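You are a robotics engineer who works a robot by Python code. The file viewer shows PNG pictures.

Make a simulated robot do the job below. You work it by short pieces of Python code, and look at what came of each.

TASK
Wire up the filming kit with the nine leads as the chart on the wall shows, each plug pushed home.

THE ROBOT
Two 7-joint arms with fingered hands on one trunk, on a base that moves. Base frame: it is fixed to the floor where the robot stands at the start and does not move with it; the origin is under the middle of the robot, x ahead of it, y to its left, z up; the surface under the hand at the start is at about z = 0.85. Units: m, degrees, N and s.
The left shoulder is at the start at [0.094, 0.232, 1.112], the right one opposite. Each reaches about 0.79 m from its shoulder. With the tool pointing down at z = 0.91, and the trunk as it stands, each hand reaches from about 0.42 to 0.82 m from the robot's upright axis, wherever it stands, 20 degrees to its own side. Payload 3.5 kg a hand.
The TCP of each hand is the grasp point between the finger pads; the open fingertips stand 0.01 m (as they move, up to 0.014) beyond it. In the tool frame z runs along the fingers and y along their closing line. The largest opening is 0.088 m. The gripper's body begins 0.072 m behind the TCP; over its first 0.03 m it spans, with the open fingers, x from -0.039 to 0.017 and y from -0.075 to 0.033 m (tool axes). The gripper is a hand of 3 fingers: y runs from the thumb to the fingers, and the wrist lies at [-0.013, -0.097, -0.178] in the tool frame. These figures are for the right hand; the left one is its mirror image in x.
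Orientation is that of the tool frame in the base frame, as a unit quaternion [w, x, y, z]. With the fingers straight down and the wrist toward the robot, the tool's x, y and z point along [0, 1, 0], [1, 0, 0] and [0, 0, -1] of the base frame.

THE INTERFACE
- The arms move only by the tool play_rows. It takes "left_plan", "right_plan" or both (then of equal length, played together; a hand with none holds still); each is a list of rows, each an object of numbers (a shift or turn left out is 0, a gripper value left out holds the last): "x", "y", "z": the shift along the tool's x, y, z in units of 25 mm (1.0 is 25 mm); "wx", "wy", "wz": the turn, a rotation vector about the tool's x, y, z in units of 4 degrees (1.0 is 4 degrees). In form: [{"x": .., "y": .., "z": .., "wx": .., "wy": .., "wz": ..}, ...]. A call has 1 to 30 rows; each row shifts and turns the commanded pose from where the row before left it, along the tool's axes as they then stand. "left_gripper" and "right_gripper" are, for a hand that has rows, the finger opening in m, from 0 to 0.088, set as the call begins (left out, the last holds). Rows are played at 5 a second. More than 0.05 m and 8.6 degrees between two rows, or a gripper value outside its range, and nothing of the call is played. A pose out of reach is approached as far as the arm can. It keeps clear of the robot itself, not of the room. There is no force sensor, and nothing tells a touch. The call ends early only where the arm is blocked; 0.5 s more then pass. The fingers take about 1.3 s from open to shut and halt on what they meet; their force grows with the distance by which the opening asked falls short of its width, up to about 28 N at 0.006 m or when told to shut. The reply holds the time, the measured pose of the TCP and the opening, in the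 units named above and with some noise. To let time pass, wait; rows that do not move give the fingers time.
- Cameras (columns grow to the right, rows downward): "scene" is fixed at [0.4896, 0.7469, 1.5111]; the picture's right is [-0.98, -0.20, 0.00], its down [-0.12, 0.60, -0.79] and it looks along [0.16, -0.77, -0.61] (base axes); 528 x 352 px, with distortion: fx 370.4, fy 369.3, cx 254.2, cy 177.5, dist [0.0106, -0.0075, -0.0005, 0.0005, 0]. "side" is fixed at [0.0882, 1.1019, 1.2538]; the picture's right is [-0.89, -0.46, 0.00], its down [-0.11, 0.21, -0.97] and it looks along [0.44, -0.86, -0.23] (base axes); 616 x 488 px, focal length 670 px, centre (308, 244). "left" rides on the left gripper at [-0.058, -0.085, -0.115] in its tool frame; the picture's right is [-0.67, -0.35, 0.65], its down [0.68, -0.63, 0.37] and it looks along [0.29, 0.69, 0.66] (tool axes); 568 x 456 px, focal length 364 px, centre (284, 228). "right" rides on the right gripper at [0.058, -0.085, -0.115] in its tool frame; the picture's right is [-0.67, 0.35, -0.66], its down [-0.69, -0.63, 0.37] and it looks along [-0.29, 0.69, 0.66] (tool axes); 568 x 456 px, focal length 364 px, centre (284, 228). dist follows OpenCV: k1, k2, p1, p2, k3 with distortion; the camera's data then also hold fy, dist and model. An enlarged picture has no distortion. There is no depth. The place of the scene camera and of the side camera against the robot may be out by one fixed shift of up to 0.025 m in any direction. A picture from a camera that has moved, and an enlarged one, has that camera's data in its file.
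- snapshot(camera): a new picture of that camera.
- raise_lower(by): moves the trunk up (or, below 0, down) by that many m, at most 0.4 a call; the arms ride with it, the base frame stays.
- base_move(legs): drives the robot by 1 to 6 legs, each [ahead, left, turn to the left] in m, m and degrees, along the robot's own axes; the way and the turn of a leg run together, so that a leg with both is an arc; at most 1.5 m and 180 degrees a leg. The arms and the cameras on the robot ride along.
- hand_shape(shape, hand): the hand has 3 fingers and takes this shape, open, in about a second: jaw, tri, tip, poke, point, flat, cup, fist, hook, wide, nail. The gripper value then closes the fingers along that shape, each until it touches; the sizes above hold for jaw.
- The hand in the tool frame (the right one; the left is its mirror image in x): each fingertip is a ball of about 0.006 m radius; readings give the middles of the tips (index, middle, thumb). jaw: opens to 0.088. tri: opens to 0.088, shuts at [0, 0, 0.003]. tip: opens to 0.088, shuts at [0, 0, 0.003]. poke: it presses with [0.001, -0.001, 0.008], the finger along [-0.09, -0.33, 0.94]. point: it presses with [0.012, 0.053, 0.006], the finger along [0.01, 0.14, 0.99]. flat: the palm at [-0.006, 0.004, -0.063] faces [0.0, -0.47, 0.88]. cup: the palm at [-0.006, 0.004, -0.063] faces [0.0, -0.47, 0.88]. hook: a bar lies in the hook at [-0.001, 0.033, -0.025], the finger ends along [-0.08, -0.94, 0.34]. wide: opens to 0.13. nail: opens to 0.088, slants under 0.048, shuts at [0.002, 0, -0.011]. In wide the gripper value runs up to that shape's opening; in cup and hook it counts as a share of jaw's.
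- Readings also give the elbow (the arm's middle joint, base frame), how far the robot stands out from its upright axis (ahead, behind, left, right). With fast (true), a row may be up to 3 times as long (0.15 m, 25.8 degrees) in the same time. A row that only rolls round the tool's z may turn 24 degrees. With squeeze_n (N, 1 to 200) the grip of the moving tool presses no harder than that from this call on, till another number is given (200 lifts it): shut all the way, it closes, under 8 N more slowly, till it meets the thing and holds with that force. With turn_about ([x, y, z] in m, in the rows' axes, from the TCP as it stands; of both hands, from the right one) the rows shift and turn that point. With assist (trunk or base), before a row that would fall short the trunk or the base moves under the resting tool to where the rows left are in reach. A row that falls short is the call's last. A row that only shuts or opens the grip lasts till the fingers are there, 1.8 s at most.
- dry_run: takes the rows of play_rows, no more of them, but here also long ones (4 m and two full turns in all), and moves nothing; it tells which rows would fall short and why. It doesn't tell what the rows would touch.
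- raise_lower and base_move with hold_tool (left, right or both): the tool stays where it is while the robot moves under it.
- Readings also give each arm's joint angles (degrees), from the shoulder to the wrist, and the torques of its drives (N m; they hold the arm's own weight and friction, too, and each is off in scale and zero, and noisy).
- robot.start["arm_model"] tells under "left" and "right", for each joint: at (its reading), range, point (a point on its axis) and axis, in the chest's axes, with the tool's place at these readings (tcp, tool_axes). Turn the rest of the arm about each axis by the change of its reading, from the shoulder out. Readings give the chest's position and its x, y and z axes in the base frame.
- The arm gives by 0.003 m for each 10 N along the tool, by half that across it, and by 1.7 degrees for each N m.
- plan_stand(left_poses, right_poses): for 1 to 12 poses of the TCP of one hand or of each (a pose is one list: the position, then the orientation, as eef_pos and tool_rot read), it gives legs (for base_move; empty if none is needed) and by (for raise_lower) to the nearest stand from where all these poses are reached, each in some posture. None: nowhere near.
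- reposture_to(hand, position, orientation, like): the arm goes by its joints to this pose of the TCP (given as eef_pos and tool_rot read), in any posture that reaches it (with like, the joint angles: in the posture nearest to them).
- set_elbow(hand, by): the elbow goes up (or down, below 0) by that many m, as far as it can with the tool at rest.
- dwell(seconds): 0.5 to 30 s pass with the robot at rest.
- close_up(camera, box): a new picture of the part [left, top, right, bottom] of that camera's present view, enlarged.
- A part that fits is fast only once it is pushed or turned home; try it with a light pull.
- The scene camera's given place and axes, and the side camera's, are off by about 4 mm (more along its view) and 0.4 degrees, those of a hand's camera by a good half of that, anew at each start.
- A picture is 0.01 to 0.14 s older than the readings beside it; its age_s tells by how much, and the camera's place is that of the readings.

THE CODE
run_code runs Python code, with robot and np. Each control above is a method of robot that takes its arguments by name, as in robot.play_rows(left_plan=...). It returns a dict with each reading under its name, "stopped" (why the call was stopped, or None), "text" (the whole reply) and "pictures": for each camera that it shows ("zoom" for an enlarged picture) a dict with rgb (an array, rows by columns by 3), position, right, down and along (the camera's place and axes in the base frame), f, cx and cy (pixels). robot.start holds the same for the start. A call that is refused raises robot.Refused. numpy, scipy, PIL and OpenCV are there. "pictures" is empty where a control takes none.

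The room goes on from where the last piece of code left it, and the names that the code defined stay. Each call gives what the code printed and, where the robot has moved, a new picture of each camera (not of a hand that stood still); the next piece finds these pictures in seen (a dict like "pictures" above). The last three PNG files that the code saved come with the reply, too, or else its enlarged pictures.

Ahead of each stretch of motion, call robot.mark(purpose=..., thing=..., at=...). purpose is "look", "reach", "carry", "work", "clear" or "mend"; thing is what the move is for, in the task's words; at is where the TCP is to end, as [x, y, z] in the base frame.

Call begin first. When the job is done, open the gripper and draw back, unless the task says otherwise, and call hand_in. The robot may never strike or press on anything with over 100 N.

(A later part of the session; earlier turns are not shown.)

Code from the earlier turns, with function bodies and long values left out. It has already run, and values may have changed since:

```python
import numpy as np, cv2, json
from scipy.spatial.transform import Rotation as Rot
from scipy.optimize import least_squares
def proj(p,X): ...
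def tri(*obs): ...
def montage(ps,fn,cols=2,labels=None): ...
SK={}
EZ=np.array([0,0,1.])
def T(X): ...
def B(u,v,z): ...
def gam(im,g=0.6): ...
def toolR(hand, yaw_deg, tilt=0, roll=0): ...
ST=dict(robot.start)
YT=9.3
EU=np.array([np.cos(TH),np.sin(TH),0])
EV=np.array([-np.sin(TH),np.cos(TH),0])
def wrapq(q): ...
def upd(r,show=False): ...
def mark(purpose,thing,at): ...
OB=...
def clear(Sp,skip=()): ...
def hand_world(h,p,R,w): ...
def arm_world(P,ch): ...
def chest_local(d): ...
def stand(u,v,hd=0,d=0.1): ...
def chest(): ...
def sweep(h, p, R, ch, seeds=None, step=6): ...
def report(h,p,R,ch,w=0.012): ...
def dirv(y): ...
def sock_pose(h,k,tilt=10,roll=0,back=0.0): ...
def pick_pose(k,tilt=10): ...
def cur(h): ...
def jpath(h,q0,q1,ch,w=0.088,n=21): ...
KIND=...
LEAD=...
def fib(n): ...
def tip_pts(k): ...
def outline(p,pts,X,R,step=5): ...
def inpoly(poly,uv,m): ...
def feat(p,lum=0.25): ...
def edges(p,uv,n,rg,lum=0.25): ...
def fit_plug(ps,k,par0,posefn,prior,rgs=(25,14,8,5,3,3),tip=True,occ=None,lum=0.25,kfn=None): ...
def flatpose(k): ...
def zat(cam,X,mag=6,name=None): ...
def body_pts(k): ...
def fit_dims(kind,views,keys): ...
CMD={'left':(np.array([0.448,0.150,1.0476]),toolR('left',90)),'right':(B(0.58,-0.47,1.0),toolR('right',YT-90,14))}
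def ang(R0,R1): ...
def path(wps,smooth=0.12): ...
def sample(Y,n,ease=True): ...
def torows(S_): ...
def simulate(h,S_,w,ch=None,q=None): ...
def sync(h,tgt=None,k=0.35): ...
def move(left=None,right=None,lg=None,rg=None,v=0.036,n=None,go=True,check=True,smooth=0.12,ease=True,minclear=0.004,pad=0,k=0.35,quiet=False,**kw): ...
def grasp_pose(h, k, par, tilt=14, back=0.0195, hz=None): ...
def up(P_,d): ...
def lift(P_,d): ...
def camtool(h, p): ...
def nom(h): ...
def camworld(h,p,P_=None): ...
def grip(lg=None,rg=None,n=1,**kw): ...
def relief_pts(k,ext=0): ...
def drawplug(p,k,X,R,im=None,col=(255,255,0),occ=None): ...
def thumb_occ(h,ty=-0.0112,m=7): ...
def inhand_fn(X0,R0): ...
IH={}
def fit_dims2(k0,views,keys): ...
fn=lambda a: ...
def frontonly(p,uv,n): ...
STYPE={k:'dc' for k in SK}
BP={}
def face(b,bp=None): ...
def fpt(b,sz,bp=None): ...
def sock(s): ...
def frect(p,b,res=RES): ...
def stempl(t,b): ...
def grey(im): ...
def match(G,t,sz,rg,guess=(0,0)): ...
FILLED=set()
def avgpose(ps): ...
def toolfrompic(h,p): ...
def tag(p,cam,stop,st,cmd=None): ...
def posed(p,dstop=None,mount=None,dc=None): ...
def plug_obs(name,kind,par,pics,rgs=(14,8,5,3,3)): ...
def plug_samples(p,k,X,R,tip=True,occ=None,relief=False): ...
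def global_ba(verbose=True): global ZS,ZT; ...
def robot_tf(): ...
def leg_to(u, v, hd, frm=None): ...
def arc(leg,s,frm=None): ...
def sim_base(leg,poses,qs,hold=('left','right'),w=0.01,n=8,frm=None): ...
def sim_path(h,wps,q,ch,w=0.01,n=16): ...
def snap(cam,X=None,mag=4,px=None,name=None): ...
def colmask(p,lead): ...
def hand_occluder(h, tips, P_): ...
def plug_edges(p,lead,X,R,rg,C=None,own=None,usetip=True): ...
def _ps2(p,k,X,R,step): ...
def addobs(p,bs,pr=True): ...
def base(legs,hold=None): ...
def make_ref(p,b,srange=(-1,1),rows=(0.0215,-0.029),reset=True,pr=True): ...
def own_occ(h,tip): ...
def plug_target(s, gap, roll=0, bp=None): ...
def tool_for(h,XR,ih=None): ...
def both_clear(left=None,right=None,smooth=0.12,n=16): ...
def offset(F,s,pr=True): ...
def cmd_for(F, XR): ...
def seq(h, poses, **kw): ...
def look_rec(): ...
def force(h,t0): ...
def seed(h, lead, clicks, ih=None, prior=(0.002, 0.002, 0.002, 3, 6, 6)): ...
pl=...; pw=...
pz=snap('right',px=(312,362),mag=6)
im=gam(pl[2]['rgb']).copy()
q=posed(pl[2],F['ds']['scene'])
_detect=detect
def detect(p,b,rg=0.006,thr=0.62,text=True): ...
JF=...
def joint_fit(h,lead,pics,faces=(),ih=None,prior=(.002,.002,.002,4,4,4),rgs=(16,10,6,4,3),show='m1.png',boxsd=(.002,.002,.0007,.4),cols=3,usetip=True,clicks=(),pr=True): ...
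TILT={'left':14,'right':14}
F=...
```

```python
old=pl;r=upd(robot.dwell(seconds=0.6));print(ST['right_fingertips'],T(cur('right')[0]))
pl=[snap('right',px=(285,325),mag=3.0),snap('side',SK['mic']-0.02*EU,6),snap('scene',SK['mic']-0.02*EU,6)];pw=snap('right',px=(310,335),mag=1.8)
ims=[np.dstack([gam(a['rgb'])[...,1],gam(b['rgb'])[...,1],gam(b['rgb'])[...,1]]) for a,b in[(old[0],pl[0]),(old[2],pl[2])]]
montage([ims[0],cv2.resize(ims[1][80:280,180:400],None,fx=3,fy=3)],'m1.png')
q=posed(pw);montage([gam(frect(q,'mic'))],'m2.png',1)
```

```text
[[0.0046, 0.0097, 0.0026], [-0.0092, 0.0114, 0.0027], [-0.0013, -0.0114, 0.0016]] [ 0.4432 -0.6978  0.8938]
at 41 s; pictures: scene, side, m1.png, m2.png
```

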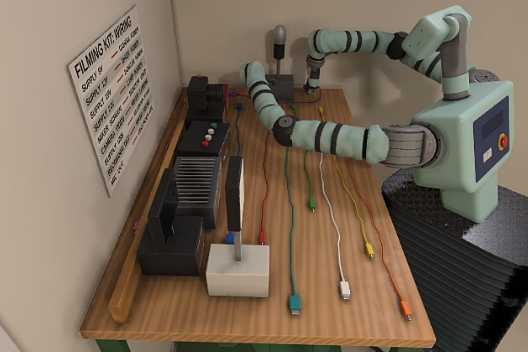

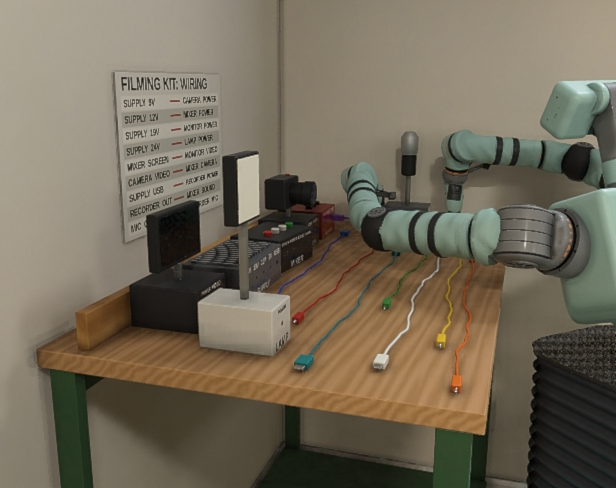

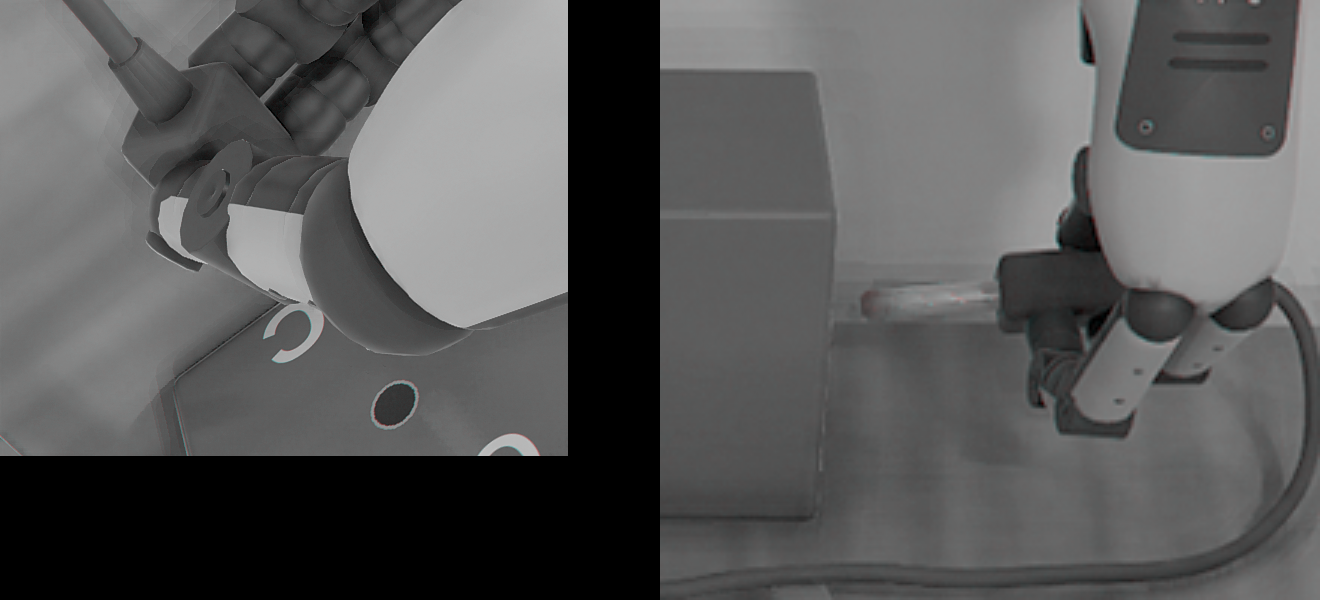

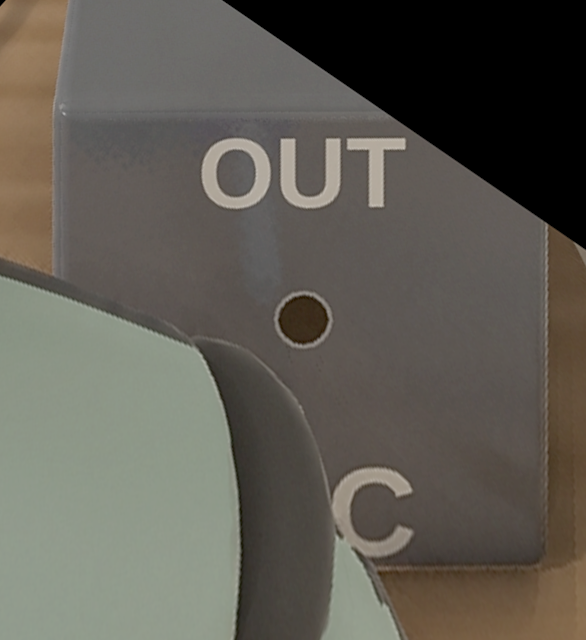

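```python
qo=posed(pl[0]);qs_=posed(pl[2])
X,e=tri((qo,(395,404.5)),(qs_,(158.4/3+180,276/3+80)));print('socket',T(X),e,T(sock('mic')))
k=KIND['j6']
Fo=joint_fit('right','purple',[pl[0]],ih=F['ih'],prior=(.002,.002,.002,3,2,2),rgs=(8,6,4,3,3),usetip=False,show='m1.png');Xp,Rp=Fo['plug']
rear=Xp-0.03*Rp[:,0];uv=proj(posed(pl[0],Fo['ds']['right']),rear);print('rear own',T(rear),uv,'in scene',(proj(qs_,rear)-[180,80])*3,'front in scene',(proj(qs_,Xp)-[180,80])*3)
X2,e=tri((qo,uv),(qs_,((338+138)/3+180,283/3+80)));print('rear',T(X2),e,'rel',T(X2-X)*1000)
print('tool reading',T(cur('right')[0]),'from pic',T(toolfrompic('right',pl[0])[0]),'cam',T(qo['position']))
im=gam(pl[2]['rgb']).copy()
for s in hand_world('right',*pl[0]['tool'],0.008):
    a=proj(qs_,s[:3]);cv2.circle(im,(int(a[0]*16),int(a[1]*16)),int(16*s[3]/0.00065),(255,255,0),1,cv2.LINE_AA,4)
montage([cv2.resize(im,None,fx=2,fy=2)],'m2.png',1)
```

```text
socket [ 0.5012 -0.7055  0.8921] [0.0007 0.0007] [ 0.5015 -0.704   0.8904]
right right:37pts med0.44
  in hand: front mm [21.1 -0.2 -3.8] roll/pitch-down/yaw [-4.5 -1.4  3. ] maxprior 0.0 score 30
rear own [ 0.4338 -0.7032  0.8919] [169.2102 101.3574] in scene [475.0891 286.5308] front in scene [335.3031 297.4257]
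rear [ 0.4335 -0.7031  0.8927] [0.0001 0.0001] rel [-67.6707   2.3096   0.6972]
tool reading [ 0.4432 -0.6978  0.8938] from pic [ 0.4425 -0.7     0.8925] cam [ 0.368  -0.6837  1.0244]
at 41 s; pictures: m1.png, m2.png
```

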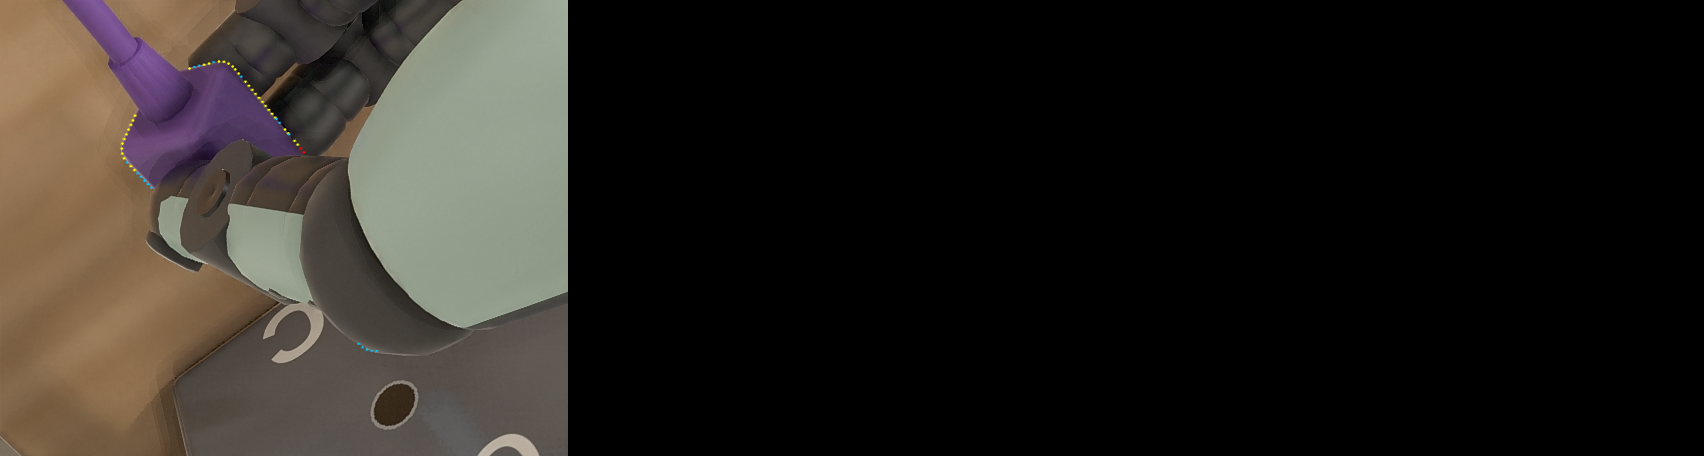

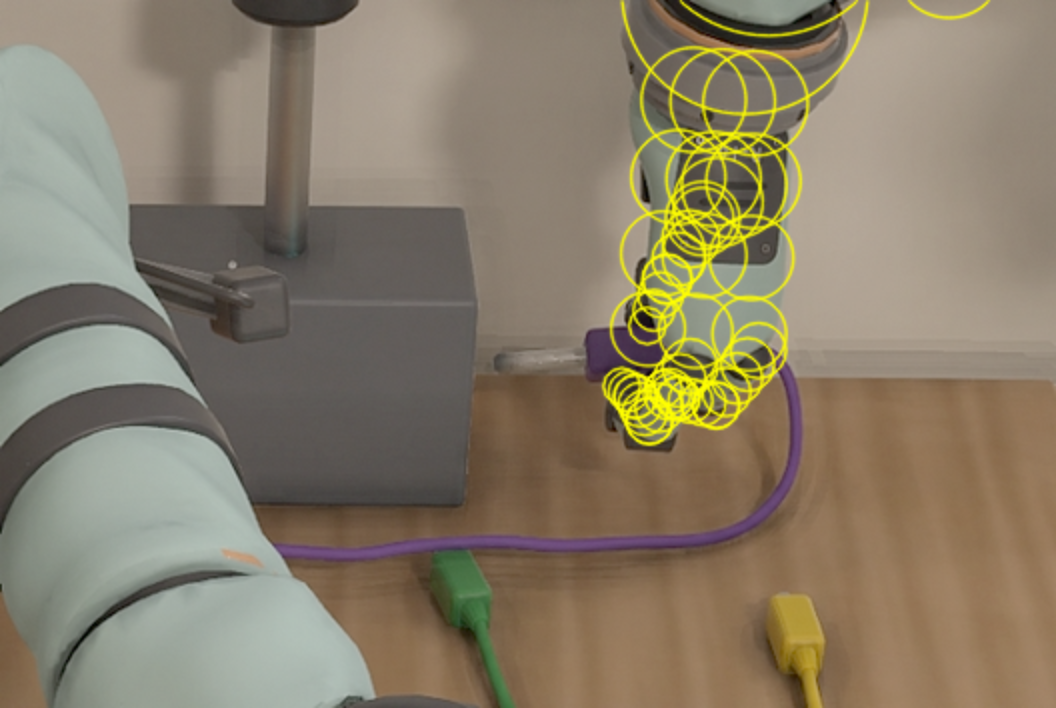

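```python
def seq2(poses,**kw):
    n=max(len(v) for v in poses.values());poses={h:list(v)+[v[-1]]*(n-len(v)) for h,v in poses.items()}
    r=upd(robot.play_rows(**{h+'_plan':torows([CMD[h]]+v) for h,v in poses.items()},**kw))
    for h,v in poses.items():
        CMD[h]=v[-1];p,R=cur(h);print(h,'reading minus command mm',(T(p-CMD[h][0])*1000).round(1),'deg',round(ang(R,CMD[h][1]),2),'w',ST[h+'_width'],'force',force(h,TQ[h]) if h in TQ else None)
    return r
TQ={h:np.array(ST[h+'_joint torques']) for h in('left','right')}
F0=F;cor=B(0.0022,-0.0005,-0.0016);tl=0.0295
def cm(g): p,R=cmd_for(F0,plug_target('mic',g,-51,F0['bp']['mic']));return p+cor,R
a=cm(tl+.006);c0=CMD['right'];half=avgpose([c0,a]);cl=CMD['left']
mark('work','purple lead',tool_for('right',plug_target('mic',0,-50))[0])
r=seq2({'right':[half,a]+[cm(g) for g in(tl+.004,tl+.002,tl,tl-.002,tl-.005,tl-.008,tl-.008)],'left':[(cl[0]-EU*d,cl[1]) for d in(.001,.002,.003,.004)]})
def look_mic():
    pl=[snap('right',px=(285,325),mag=3.0),snap('scene',SK['mic']-0.02*EU,6)];pw=snap('right',px=(310,335),mag=1.8);return pl,pw
pl,pw=look_mic()
montage([gam(pl[0]['rgb']),cv2.resize(gam(pl[1]['rgb'])[80:280,150:400],None,fx=2.28,fy=2.28),gam(pw['rgb']),gam(snap('left',px=(300,280),mag=3)['rgb'])],'m1.png')
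```

```text
right reading minus command mm [1.3 1.3 0.3] deg 0.27 w 0.0073 force [ 0.7 -0.4  0.3]
left reading minus command mm [-1.1 -1.4  0.2] deg 0.08 w 0.0262 force [0.1 0.5 0.4]
at 43 s; pictures: scene, right, left, side, m1.png
```

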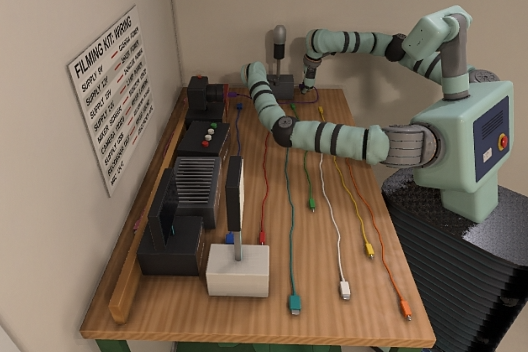

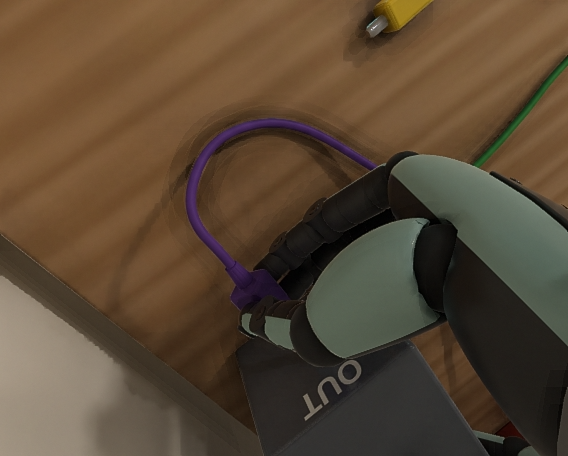

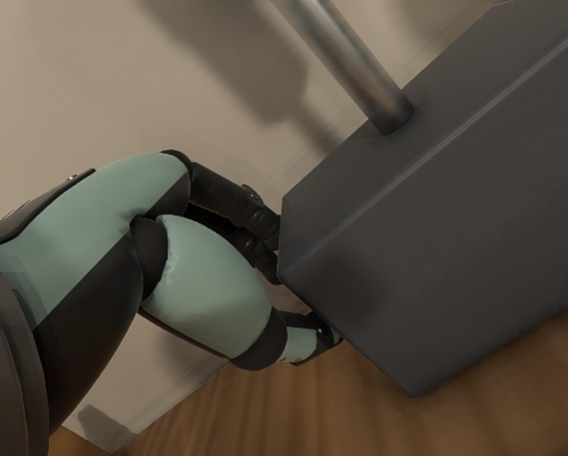

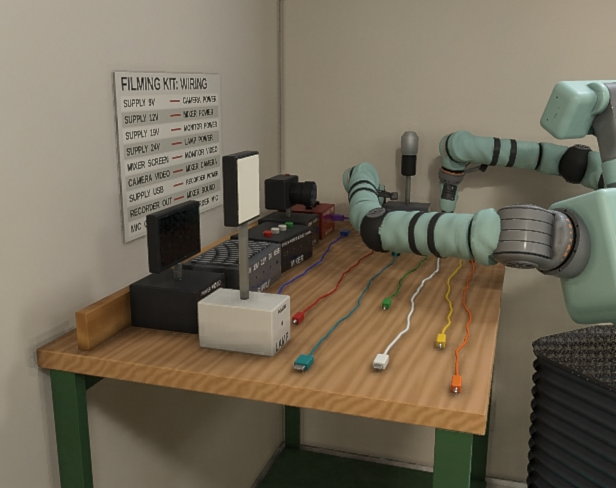

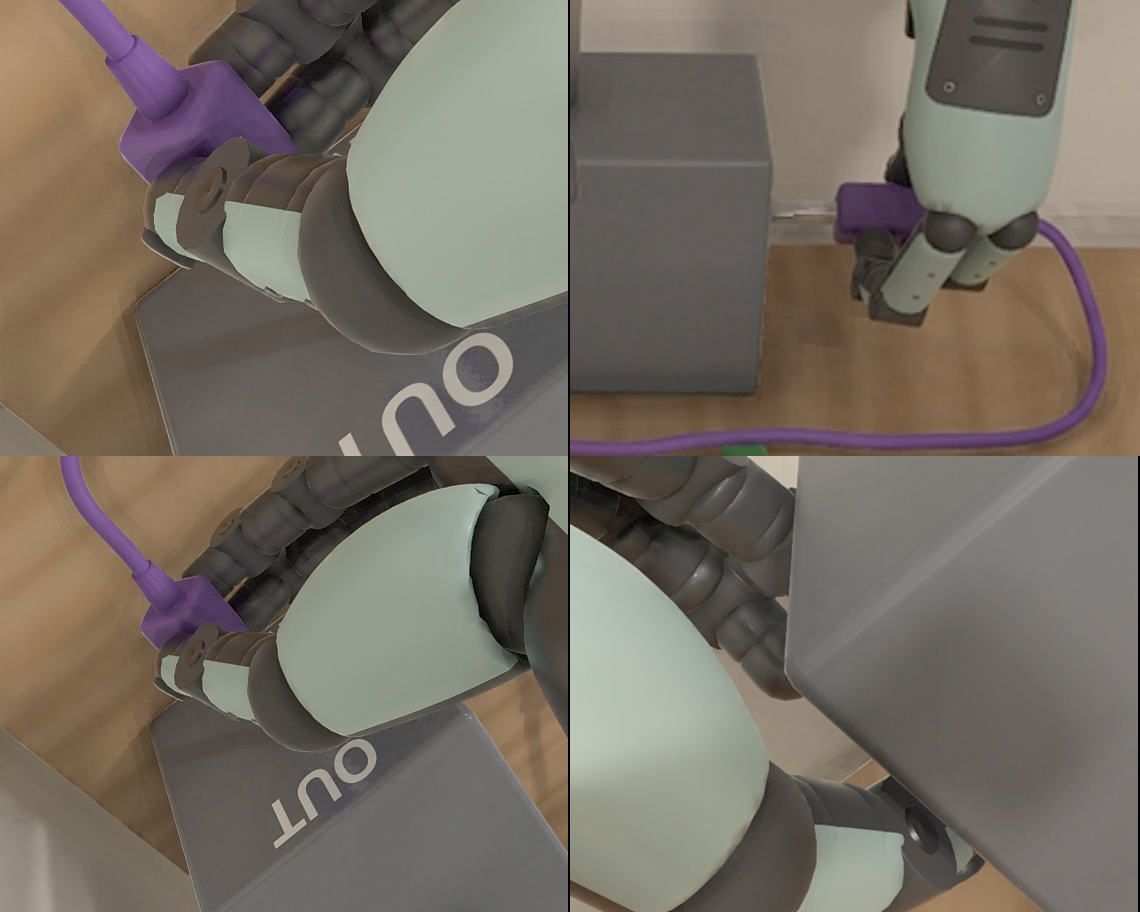

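```python
cl=CMD['left']
r=seq2({'right':[cm(g) for g in(.017,.012,.008,.004,.001,-.002,-.005,-.008,-.010,-.010)],'left':[(cl[0]-EU*d,cl[1]) for d in(.001,.002,.002,.002,.003,.004)]})
pl,pw=look_mic()
montage([gam(pl[0]['rgb']),cv2.resize(gam(pl[1]['rgb'])[80:280,150:400],None,fx=2.28,fy=2.28),gam(pw['rgb']),gam(snap('left',px=(300,280),mag=3)['rgb'])],'m1.png')
```

```text
right reading minus command mm [-3.9  2.2 -0.4] deg 0.41 w 0.0077 force [21.9 -2.4 -1.9]
left reading minus command mm [-0.2 -0.6  0.9] deg 0.38 w 0.0219 force [-10.6   2.9  -0.4]
at 45 s; pictures: scene, right, left, side, m1.png
```

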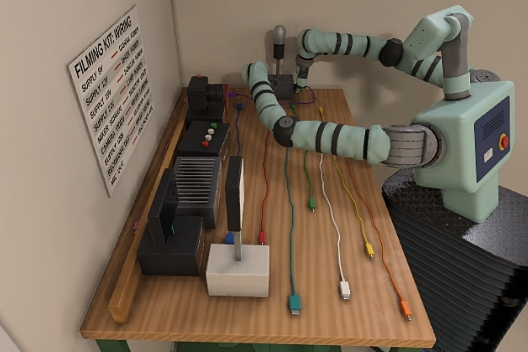

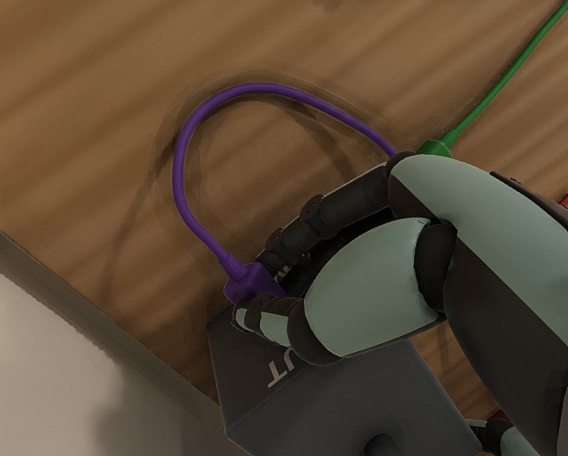

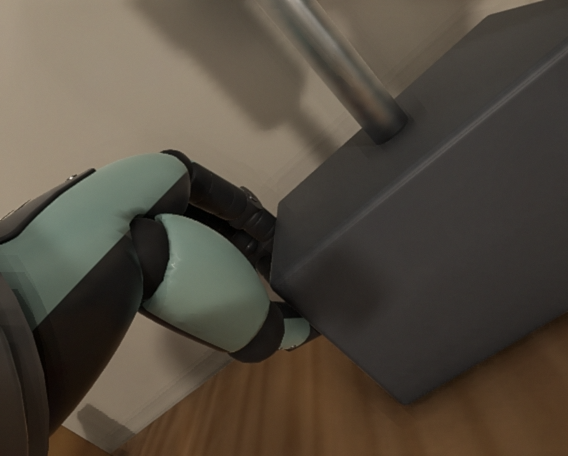

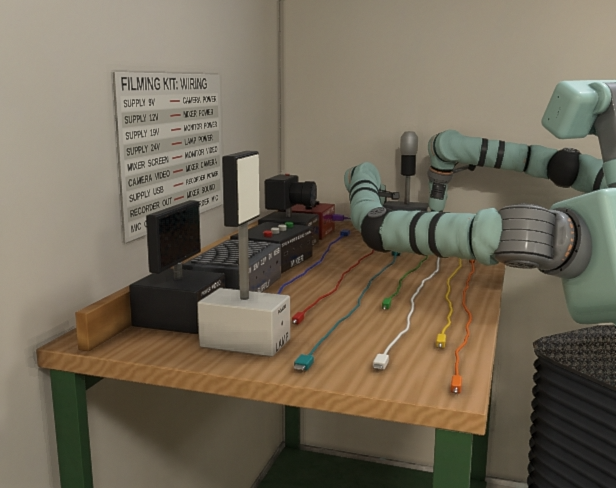

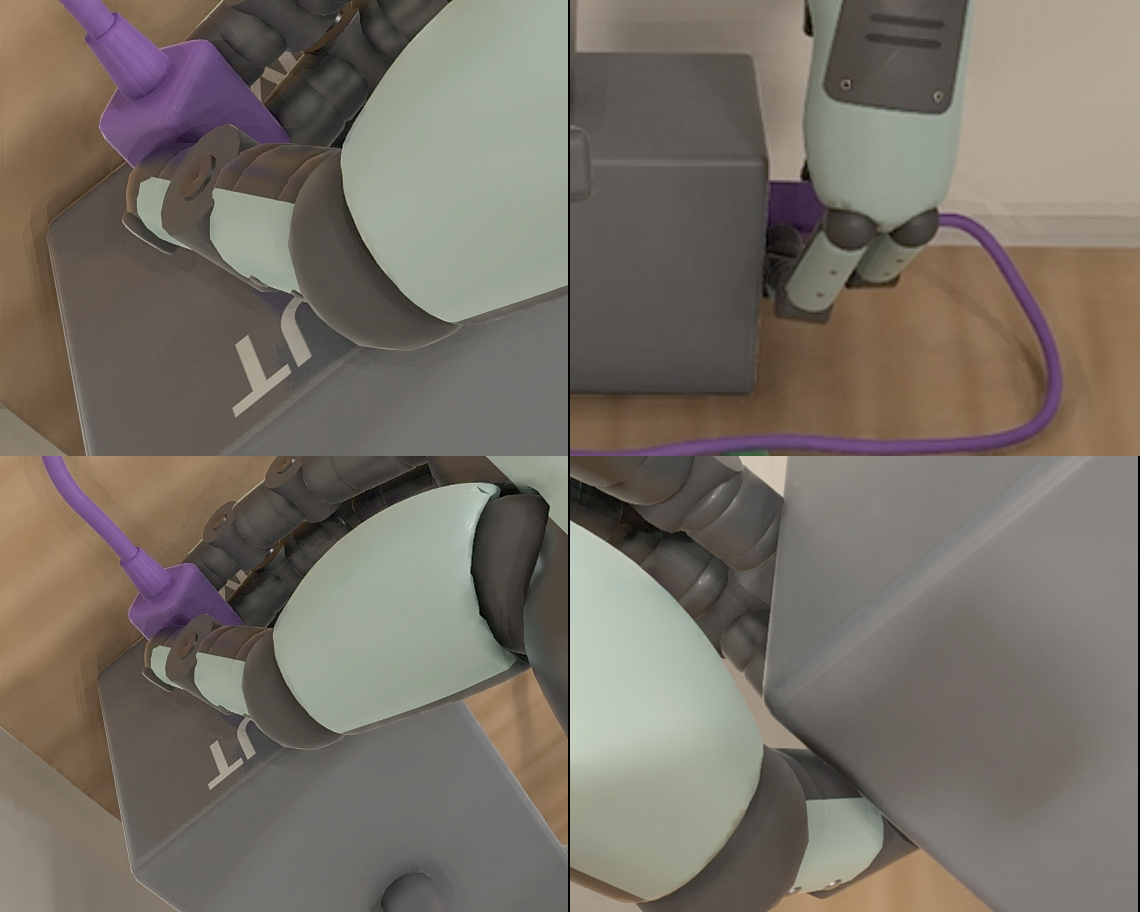

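```python
cl=CMD['left']
r=seq2({'right':[cm(g) for g in(-.005,-.001,.002,.002)],'left':[(cl[0]+EU*d,cl[1]) for d in(.003,.006,.008)]})
pl,pw=look_mic();BP['mic'][0]+=0.001
F=joint_fit('right','purple',[pl[0]],[(pw,'mic')],ih=F0['ih'],prior=(.002,.0007,.0007,3,1.5,1.5),rgs=(14,10,6,4,3,3),usetip=False,boxsd=(.002,.002,.0003,.6),show=None);offset(F,'mic')
montage(F['ims']+[cv2.resize(gam(pl[1]['rgb'])[80:280,150:400],None,fx=2.28,fy=2.28)],'m1.png',3)
```

```text
right reading minus command mm [ 2.6  2.3 -0.2] deg 0.27 w 0.0073 force [-9.9  1.8 -1.8]
left reading minus command mm [-3.  -1.1  0.4] deg 0.17 w 0.0237 force [0.2 0.9 0.3]
right right:33pts med0.39; right/mic:1f rms0.02
  in hand: front mm [20.2  0.1 -4. ] roll/pitch-down/yaw [-3.6 -1.6  3.7] maxprior 0.5 score 27
  tip vs mic: depth 28.26 left 0.35 up -0.71 mm | yaw 0.4 pitch-up -0.8 roll -50.2 | sd [0.94 0.55 1.34 0.75 1.27 1.68]
at 47 s; pictures: scene, right, left, side, m1.png
```

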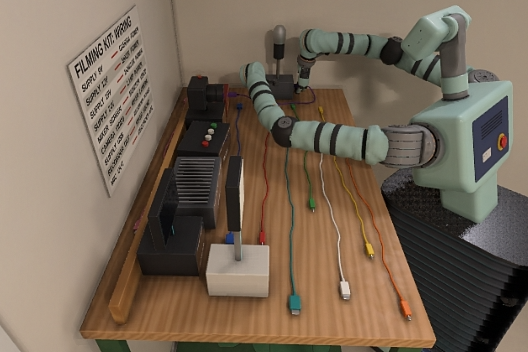

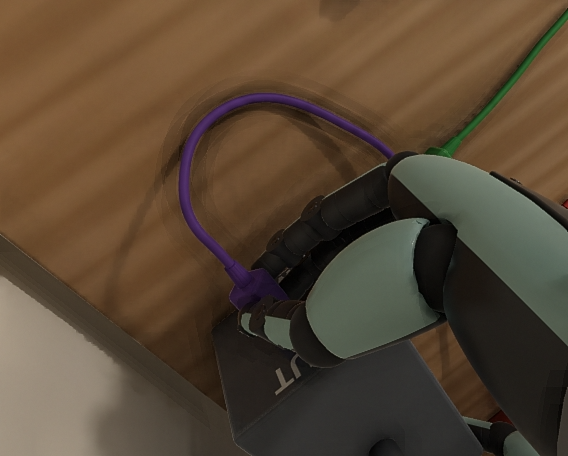

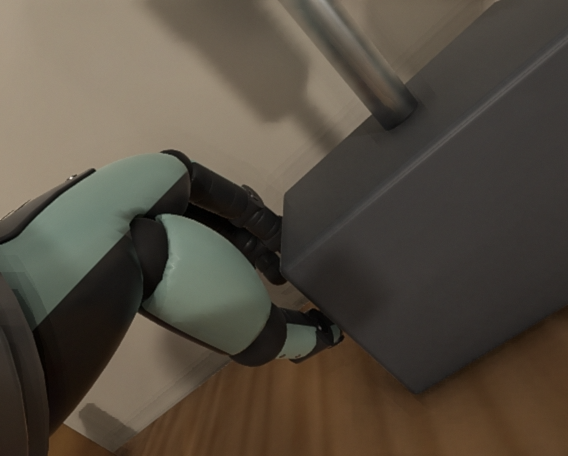

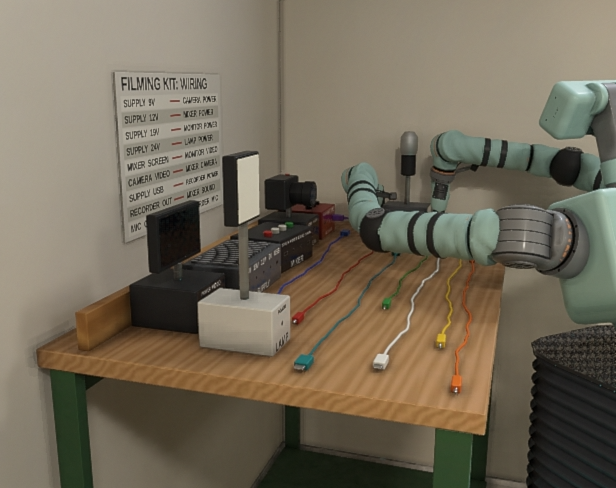

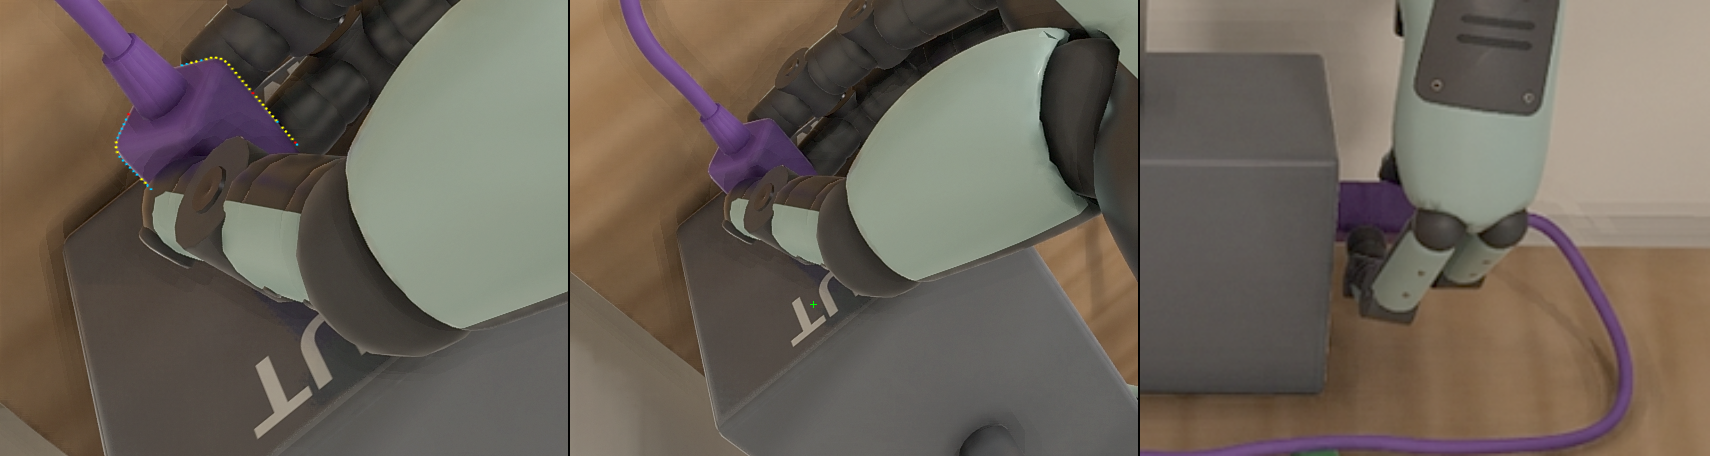

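```python
FILLED.add('mic');ZT=0.8513
def hand_spheres(hand,w):
    t=w/0.088;ty=0.0062+w/2;S_=[]
    def seg(a,b,r0,r1,n):
        for s in np.linspace(0,1,n): S_.append(list(np.array(a)*(1-s)+np.array(b)*s)+[r0*(1-s)+r1*s])
    for x0,x1,m in[(0.009,0.011,0.027),(-0.005,-0.010,0.024)]:
        tip=(x0,ty,0.003);dip=(x0,ty+0.011-0.005*t,-0.009-0.003*t);pip=(x1,m+0.002+0.026*t,-0.030-0.006*t);mcp=(x1,m,-0.071)
        seg(tip,dip,0.0055,0.007,3);seg(dip,pip,0.007,0.0075,4);seg(pip,mcp,0.0075,0.008,5)
    tip=(0,-ty,0.003);ip=(0,-0.018-0.024*t,-0.018);mc=(-0.002,-0.029-0.005*t,-0.045);b=(0,-0.028,-0.075)
    seg(tip,ip,0.006,0.008,4);seg(ip,mc,0.008,0.010,4);seg(mc,b,0.012,0.017,3)
    for x,x2 in((-0.008,0.0),(0.0,0.008),(0.009,0.017)): seg((x,0.02,-0.08),(x2,-0.04,-0.11),0.012,0.018,4)
    W=np.array([0.013,-0.097,-0.178]);a=np.array([0,0.602,0.799])
    seg(W+0.055*a,W,0.038,0.045,3)
    S_.append([-0.060,-0.090,-0.120,0.018])
    S_=np.array(S_)
    if hand=='right': S_[:,0]*=-1
    return S_
def flat_fit(lead,par,cams,mag=6,rgs=(14,8,5,3,3),show=True,prior=(.006,.006,8,1e-5),pics=None):
    k=KIND[LEAD[lead]];X,R=flatpose(k)(list(par)+[0]);pics=pics or [snap(c,X-0.012*R[:,0],mag if c in('scene','side') else 4.5) for c in cams];Q=[posed(p) for p in pics]
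    a0=np.array(list(par)+[0.]);a=a0.copy();prior=np.array(prior)
    for rg in rgs:
        X,R=flatpose(k)(a);D=[plug_edges(q,lead,X,R,rg if q['cam'] in('left','right') else max(2.5,rg*.6),None,own_occ(q['cam'],ST[q['cam']+'_fingertips'][2]) if q['cam'] in('left','right') else None,False) for q in Q]
        def f(z):
            X,R=flatpose(k)(a0+z*prior);r=np.concatenate([np.zeros(0)]+[np.sum((np.atleast_2d(proj(q,d[0]@R.T+X))-d[1])*d[2],1)*(1 if q['cam'] in('left','right') else .5) for q,d in zip(Q,D) if len(d[0])]);c=max(1.5,rg/3)
            return np.r_[np.sign(r)*c*np.sqrt(np.log1p((r/c)**2)),z]
        a=a0+least_squares(f,(a-a0)/prior).x*prior
    print(lead,a[:3],[len(d[0]) for d in D]);return a[:3],[drawplug(q,k,*flatpose(k)(a)) for q in Q]
PAR={}
PAR['blueR'],i1=flat_fit('blue',[.70,-.605,-90],['scene','side']);PAR['blueL'],i2=flat_fit('blue',[.682,.084,91],['scene'])
montage(i1+i2,'m1.png',3)
def grasp_pose(h,par,tilt=9,back=0.0195,dz=0.0,roll=0):
    yw=par[2]+YT;R=toolR(h,yw,tilt,roll)
    return B(par[0],par[1],ZT+0.0058+0.005*np.sin(np.radians(tilt))+dz)-back*dirv(yw)-0.003*R[:,2],R
gL=grasp_pose('left',PAR['blueL'],9);gR=grasp_pose('right',PAR['blueR'],10);print(T(gR[0]),clear(hand_world('right',*gR,0.026),('table',)))
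cR,cL=CMD['right'],CMD['left']
wR=[(cR[0]-0.018*EU-0.04*cR[1][:,2],cR[1]),(B(.47,-.60,.975),toolR('right',YT-35,12,-15)),(B(.51,-.53,.975),toolR('right',YT-65,10))]
wL=[(cL[0]+0.012*EU+0.015*EZ+0.01*EV,cL[1]),(B(.655,-.63,.96),toolR('left',YT+10,5,-12)),(B(.59,-.40,.985),toolR('left',YT+35,9))]
print(both_clear(wL,wR))
q1={'left':sim_path('left',[cL]+wL,ST['left_joint angles'],chest(),0.026),'right':sim_path('right',[cR]+wR,ST['right_joint angles'],chest(),0.026)}
for S2 in[(0.03,-0.25,-6),(0.025,-0.235,-10)]:
    print(S2);leg=leg_to(*S2);o=sim_base(leg,{'left':wL[-1],'right':wR[-1]},q1,hold=('right',),w=0.026);ch=stand(*S2);print([np.round(arc(leg,s),3).tolist() for s in(.25,.5,.75)])
    for h,g,s in[('left',gL,'mx_cam'),('right',gR,'cam_video')]:
        q=sim_path(h,[o[h][1],up(g,0.06),g],o[h][0],ch,0.026)
        e=sock_pose(h,s,9 if h=='left' else 10,0,-0.010);m=sock_pose(h,s,9,0,0.06)
        sim_path(h,[g,lift(g,0.08),lift(m,0.03),e],q,ch)
```

```text
blue [  0.7036  -0.6077 -88.3169] [21, 22]
blue [ 0.6816  0.0803 96.8208] [30]
[ 0.7031 -0.5876  0.8609] (-0.0027, 'rec', 6)
(0.072, 8)
  left: hand (0.0064, 'mic', 16, 0) arm (0.0279, 'table', 5, 0) joint margin (28, 4, 16) ikerr 0.0002 end [113.  96. -60. 116. 116. -99.  67.] sw -94
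  right: hand (0.0058, 'mic', 0, 0) arm (0.0558, 'sidewall', 5, 3) joint margin (24, 5, 9) ikerr 0.0001 end [134.  28. -78.  69. 122. -71.  19.] sw 69
(0.03, -0.25, -6)
 base: left hand (0.0801, 'supply', 0) arm (0.0839, 'table', 0) margin (29, 4) ikerr 0.0001 [112.  95. -60. 115. 116. -98.  66.] sw -94 end [ 0.6106 -0.0087  0.985 ]
 base: right hand (0.1257, 'michead', 47) arm (-0.0352, 'sidewall', 5) margin (17, 4) ikerr 0.0001 [138.  97. -89. 127. 117. -80.  51.] sw 84 end [ 0.51  -0.53   0.975]
[[-0.003, -0.227, -35.7], [0.006, -0.237, -25.8], [0.018, -0.244, -15.9]]
  left: hand (0.0033, 'supply', 18, 12) arm (0.0684, 'panel', 12, 16) joint margin (29, 4, 0) ikerr 0.0002 end [ 97.  91. -69. 106.  92. -87.  79.] sw -85
  left: hand (-0.0063, 'mixerC', 1, 16) arm (0.0684, 'panel', 12, 0) joint margin (37, 5, 14) ikerr 0.0001 end [109.  33. -53.  54. 127. -90. -24.] sw -105
  right: hand (-0.0027, 'rec', 6, 16) arm (-0.0352, 'sidewall', 5, 0) joint margin (17, 4, 0) ikerr 0.0002 end [121.  71. -97.  87.  95. -66.  58.] sw 71
  right: hand (-0.0103, 'lens', 47, 16) arm (0.0204, 'michead', 10, 0) joint margin (12, 5, 16) ikerr 0.0002 end [114.  39. -70.  38. 152. -95. -48.] sw 92
(0.025, -0.235, -10)
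 base: left hand (0.0793, 'supply', 0) arm (0.0839, 'table', 0) margin (29, 4) ikerr 0.0001 [112.  95. -60. 115. 116. -98.  66.] sw -94 end [ 0.621  -0.0348  0.985 ]
 base: right hand (0.1257, 'michead', 47) arm (-0.0231, 'sidewall', 5) margin (22, 4) ikerr 0.0001 [136.  92. -88. 122. 117. -77.  46.] sw 82 end [ 0.51  -0.53   0.975]
[[-0.003, -0.223, -36.7], [0.005, -0.228, -27.8], [0.015, -0.232, -18.9]]
  left: hand (0.0034, 'supply', 20, 13) arm (0.0678, 'panel', 12, 16) joint margin (29, 4, 0) ikerr 0.0001 end [ 97.  96. -70. 108.  92. -86.  81.] sw -84
  left: hand (-0.0063, 'mixerC', 1, 16) arm (0.0678, 'panel', 12, 0) joint margin (36, 4, 0) ikerr 0.0001 end [107.  38. -54.  58. 127. -89. -22.] sw -104
  right: hand (-0.0027, 'rec', 6, 16) arm (-0.0231, 'sidewall', 5, 0) joint margin (22, 4, 0) ikerr 0.0002 end [120.  64. -95.  80.  97. -64.  52.] sw 71
  right: hand (-0.0103, 'lens', 47, 16) arm (0.0275, 'michead', 10, 0) joint margin (2, 5, 16) ikerr 0.0071 end [ 119.   27.  -77.   18.  162. -101.  -55.] sw -94
at 47 s; pictures: m1.png
```

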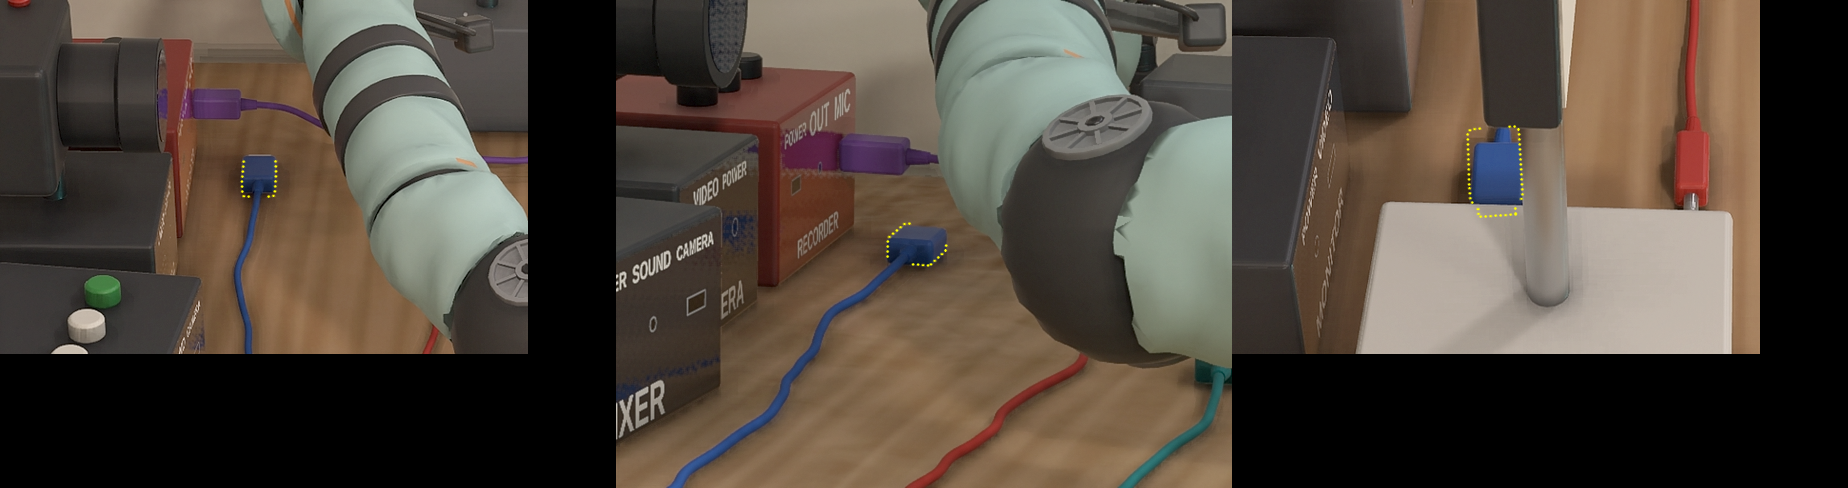

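```python
OB['lens']=(0.742,0.79,-0.467,-0.411,0.9735,0.9975);OB['lens2']=(0.742,0.79,-0.461,-0.417,0.9645,1.0065);OB['lens3']=(0.742,0.79,-0.451,-0.427,0.957,1.014)
OB['rec']=(0.7455,0.866,-0.647,-0.52,0.85,0.922)
def add_plug_ob(s):
    c=T(sock(s));w=KIND[STYPE[s]]['W']/2;OB['plug_'+s]=(c[0]-0.04,c[0],c[1]-w,c[1]+w,c[2]-0.007,c[2]+0.007)
mark('clear','purple lead',B(.45,-.62,.975));grip(rg=0.025);sync('right',CMD['right'],0.6);sync('left',CMD['left'],0.6)
cR,cL=CMD['right'],CMD['left']
wR=[(cR[0]-0.010*EU-0.04*cR[1][:,2],cR[1]),(B(.455,-.625,.975),toolR('right',YT-60,10,-5))]
wL=[(cL[0]+0.012*EU+0.015*EZ+0.01*EV,cL[1]),(B(.655,-.63,.96),toolR('left',YT+10,5,-12)),(B(.60,-.40,.985),toolR('left',YT+35,9))]
print(both_clear(wL,wR))
r=move(left=wL,right=wR,lg=0.032,minclear=0.002)
if r:
    add_plug_ob('rec_mic')
    ps=[snap('scene',SK['mic']-0.02*EU,6),snap('side',SK['mic']-0.02*EU,6),snap('right',SK['mic']-0.02*EU,3)];montage([gam(p['rgb']) for p in ps],'m1.png',3)
    S2=(0.035,-0.25,-2);leg=leg_to(*S2);o=sim_base(leg,CMD,{h:ST[h+'_joint angles'] for h in CMD},hold=(),w=0.03);ch=stand(*S2);print([np.round(arc(leg,s),3).tolist() for s in(.25,.5,.75)])
    PAR['blueL']=np.array([.6815,.0835,91.5]);gL=grasp_pose('left',PAR['blueL'],9);gR=grasp_pose('right',PAR['blueR']-[.0012,0,0],10,roll=3)
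    for h,g,s in[('left',gL,'mx_cam'),('right',gR,'cam_video')]:
        q=sim_path(h,[o[h][1],(g[0]+B(-.012,0,.06),g[1]),g],o[h][0],ch,0.025)
        e=sock_pose(h,s,9 if h=='left' else 10,0,-0.008);m=sock_pose(h,s,9,0,0.06)
        sim_path(h,[g,(g[0]+B(-.012,0,.08),g[1]),lift(m,0.03),e],q,ch)
```

```text
right w 0.0248 [[0.0052, 0.0176, 0.0045], [-0.0096, 0.019, 0.0029], [0.0004, -0.0204, 0.0035]] at [ 0.4807 -0.6997  0.8924] vs cmd mm [ 1.4  2.2 -0.5]
(0.094, 0)
left: hand (0.0054, 'mic', 16, 0) arm (0.0285, 'table', 5, 0) joint margin (30, 4, 15) ikerr 0.0001 end [112.  95. -60. 114. 116. -98.  65.] sw -94
right: hand (0.005, 'mic', 0, 0) arm (0.0237, 'sidewall', 5, 15) joint margin (32, 5, 8) ikerr 0.0001 end [128.  40. -73.  72. 129. -82.   7.] sw 80
15 rows; ['every row is in reach']
left at [ 0.6001 -0.4017  0.9844] err mm [ 0.1 -1.7 -0.6] deg 0.23 w 0.0289 q [111.5, 95.6, -59.1, 113.6, 116.6, -98.6, 64.9] elbow [ 0.527  -0.0557  1.0709]
right at [ 0.4549 -0.6244  0.9745] err mm [-0.1  0.6 -0.5] deg 0.22 w 0.0247 q [128.4, 40.2, -73.5, 72.7, 129.3, -81.6, 7.3] elbow [ 0.1    -0.7058  1.0938]
 base: left hand (0.0729, 'supply', 0) arm (0.0831, 'table', 0) margin (31, 4) ikerr 0.0002 [110.  95. -60. 113. 115. -97.  64.] sw -94 end [0.605  0.0377 0.9848]
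 base: right hand (0.0657, 'mic', 0) arm (0.0244, 'sidewall', 5) margin (35, 5) ikerr 0.0002 [127.  39. -74.  72. 129. -81.   7.] sw 79 end [ 0.6545 -0.2247  0.9748]
[[-0.002, -0.228, -34.7], [0.009, -0.237, -23.8], [0.021, -0.245, -12.9]]
  left: hand (0.0086, 'supply', 21, 16) arm (0.0628, 'panel', 12, 16) joint margin (31, 4, 0) ikerr 0.0002 end [ 97.  86. -67. 104.  91. -84.  72.] sw -87
  left: hand (-0.0053, 'mixerC', 0, 16) arm (0.0628, 'panel', 12, 0) joint margin (38, 5, 14) ikerr 0.0001 end [111.  25. -52.  47. 126. -91. -27.] sw -107
  right: hand (0.0016, 'rec', 6, 16) arm (0.0084, 'sidewall', 5, 14) joint margin (35, 5, 0) ikerr 0.0002 end [116.  81. -92.  96.  88. -66.  63.] sw 76
  right: hand (-0.0074, 'lens2', 46, 16) arm (0.0079, 'sidewall', 5, 5) joint margin (13, 5, 15) ikerr 0.0001 end [111.  52. -72.  53. 151. -90. -45.] sw 91
at 52 s; pictures: scene, right, left, side, m1.png
```

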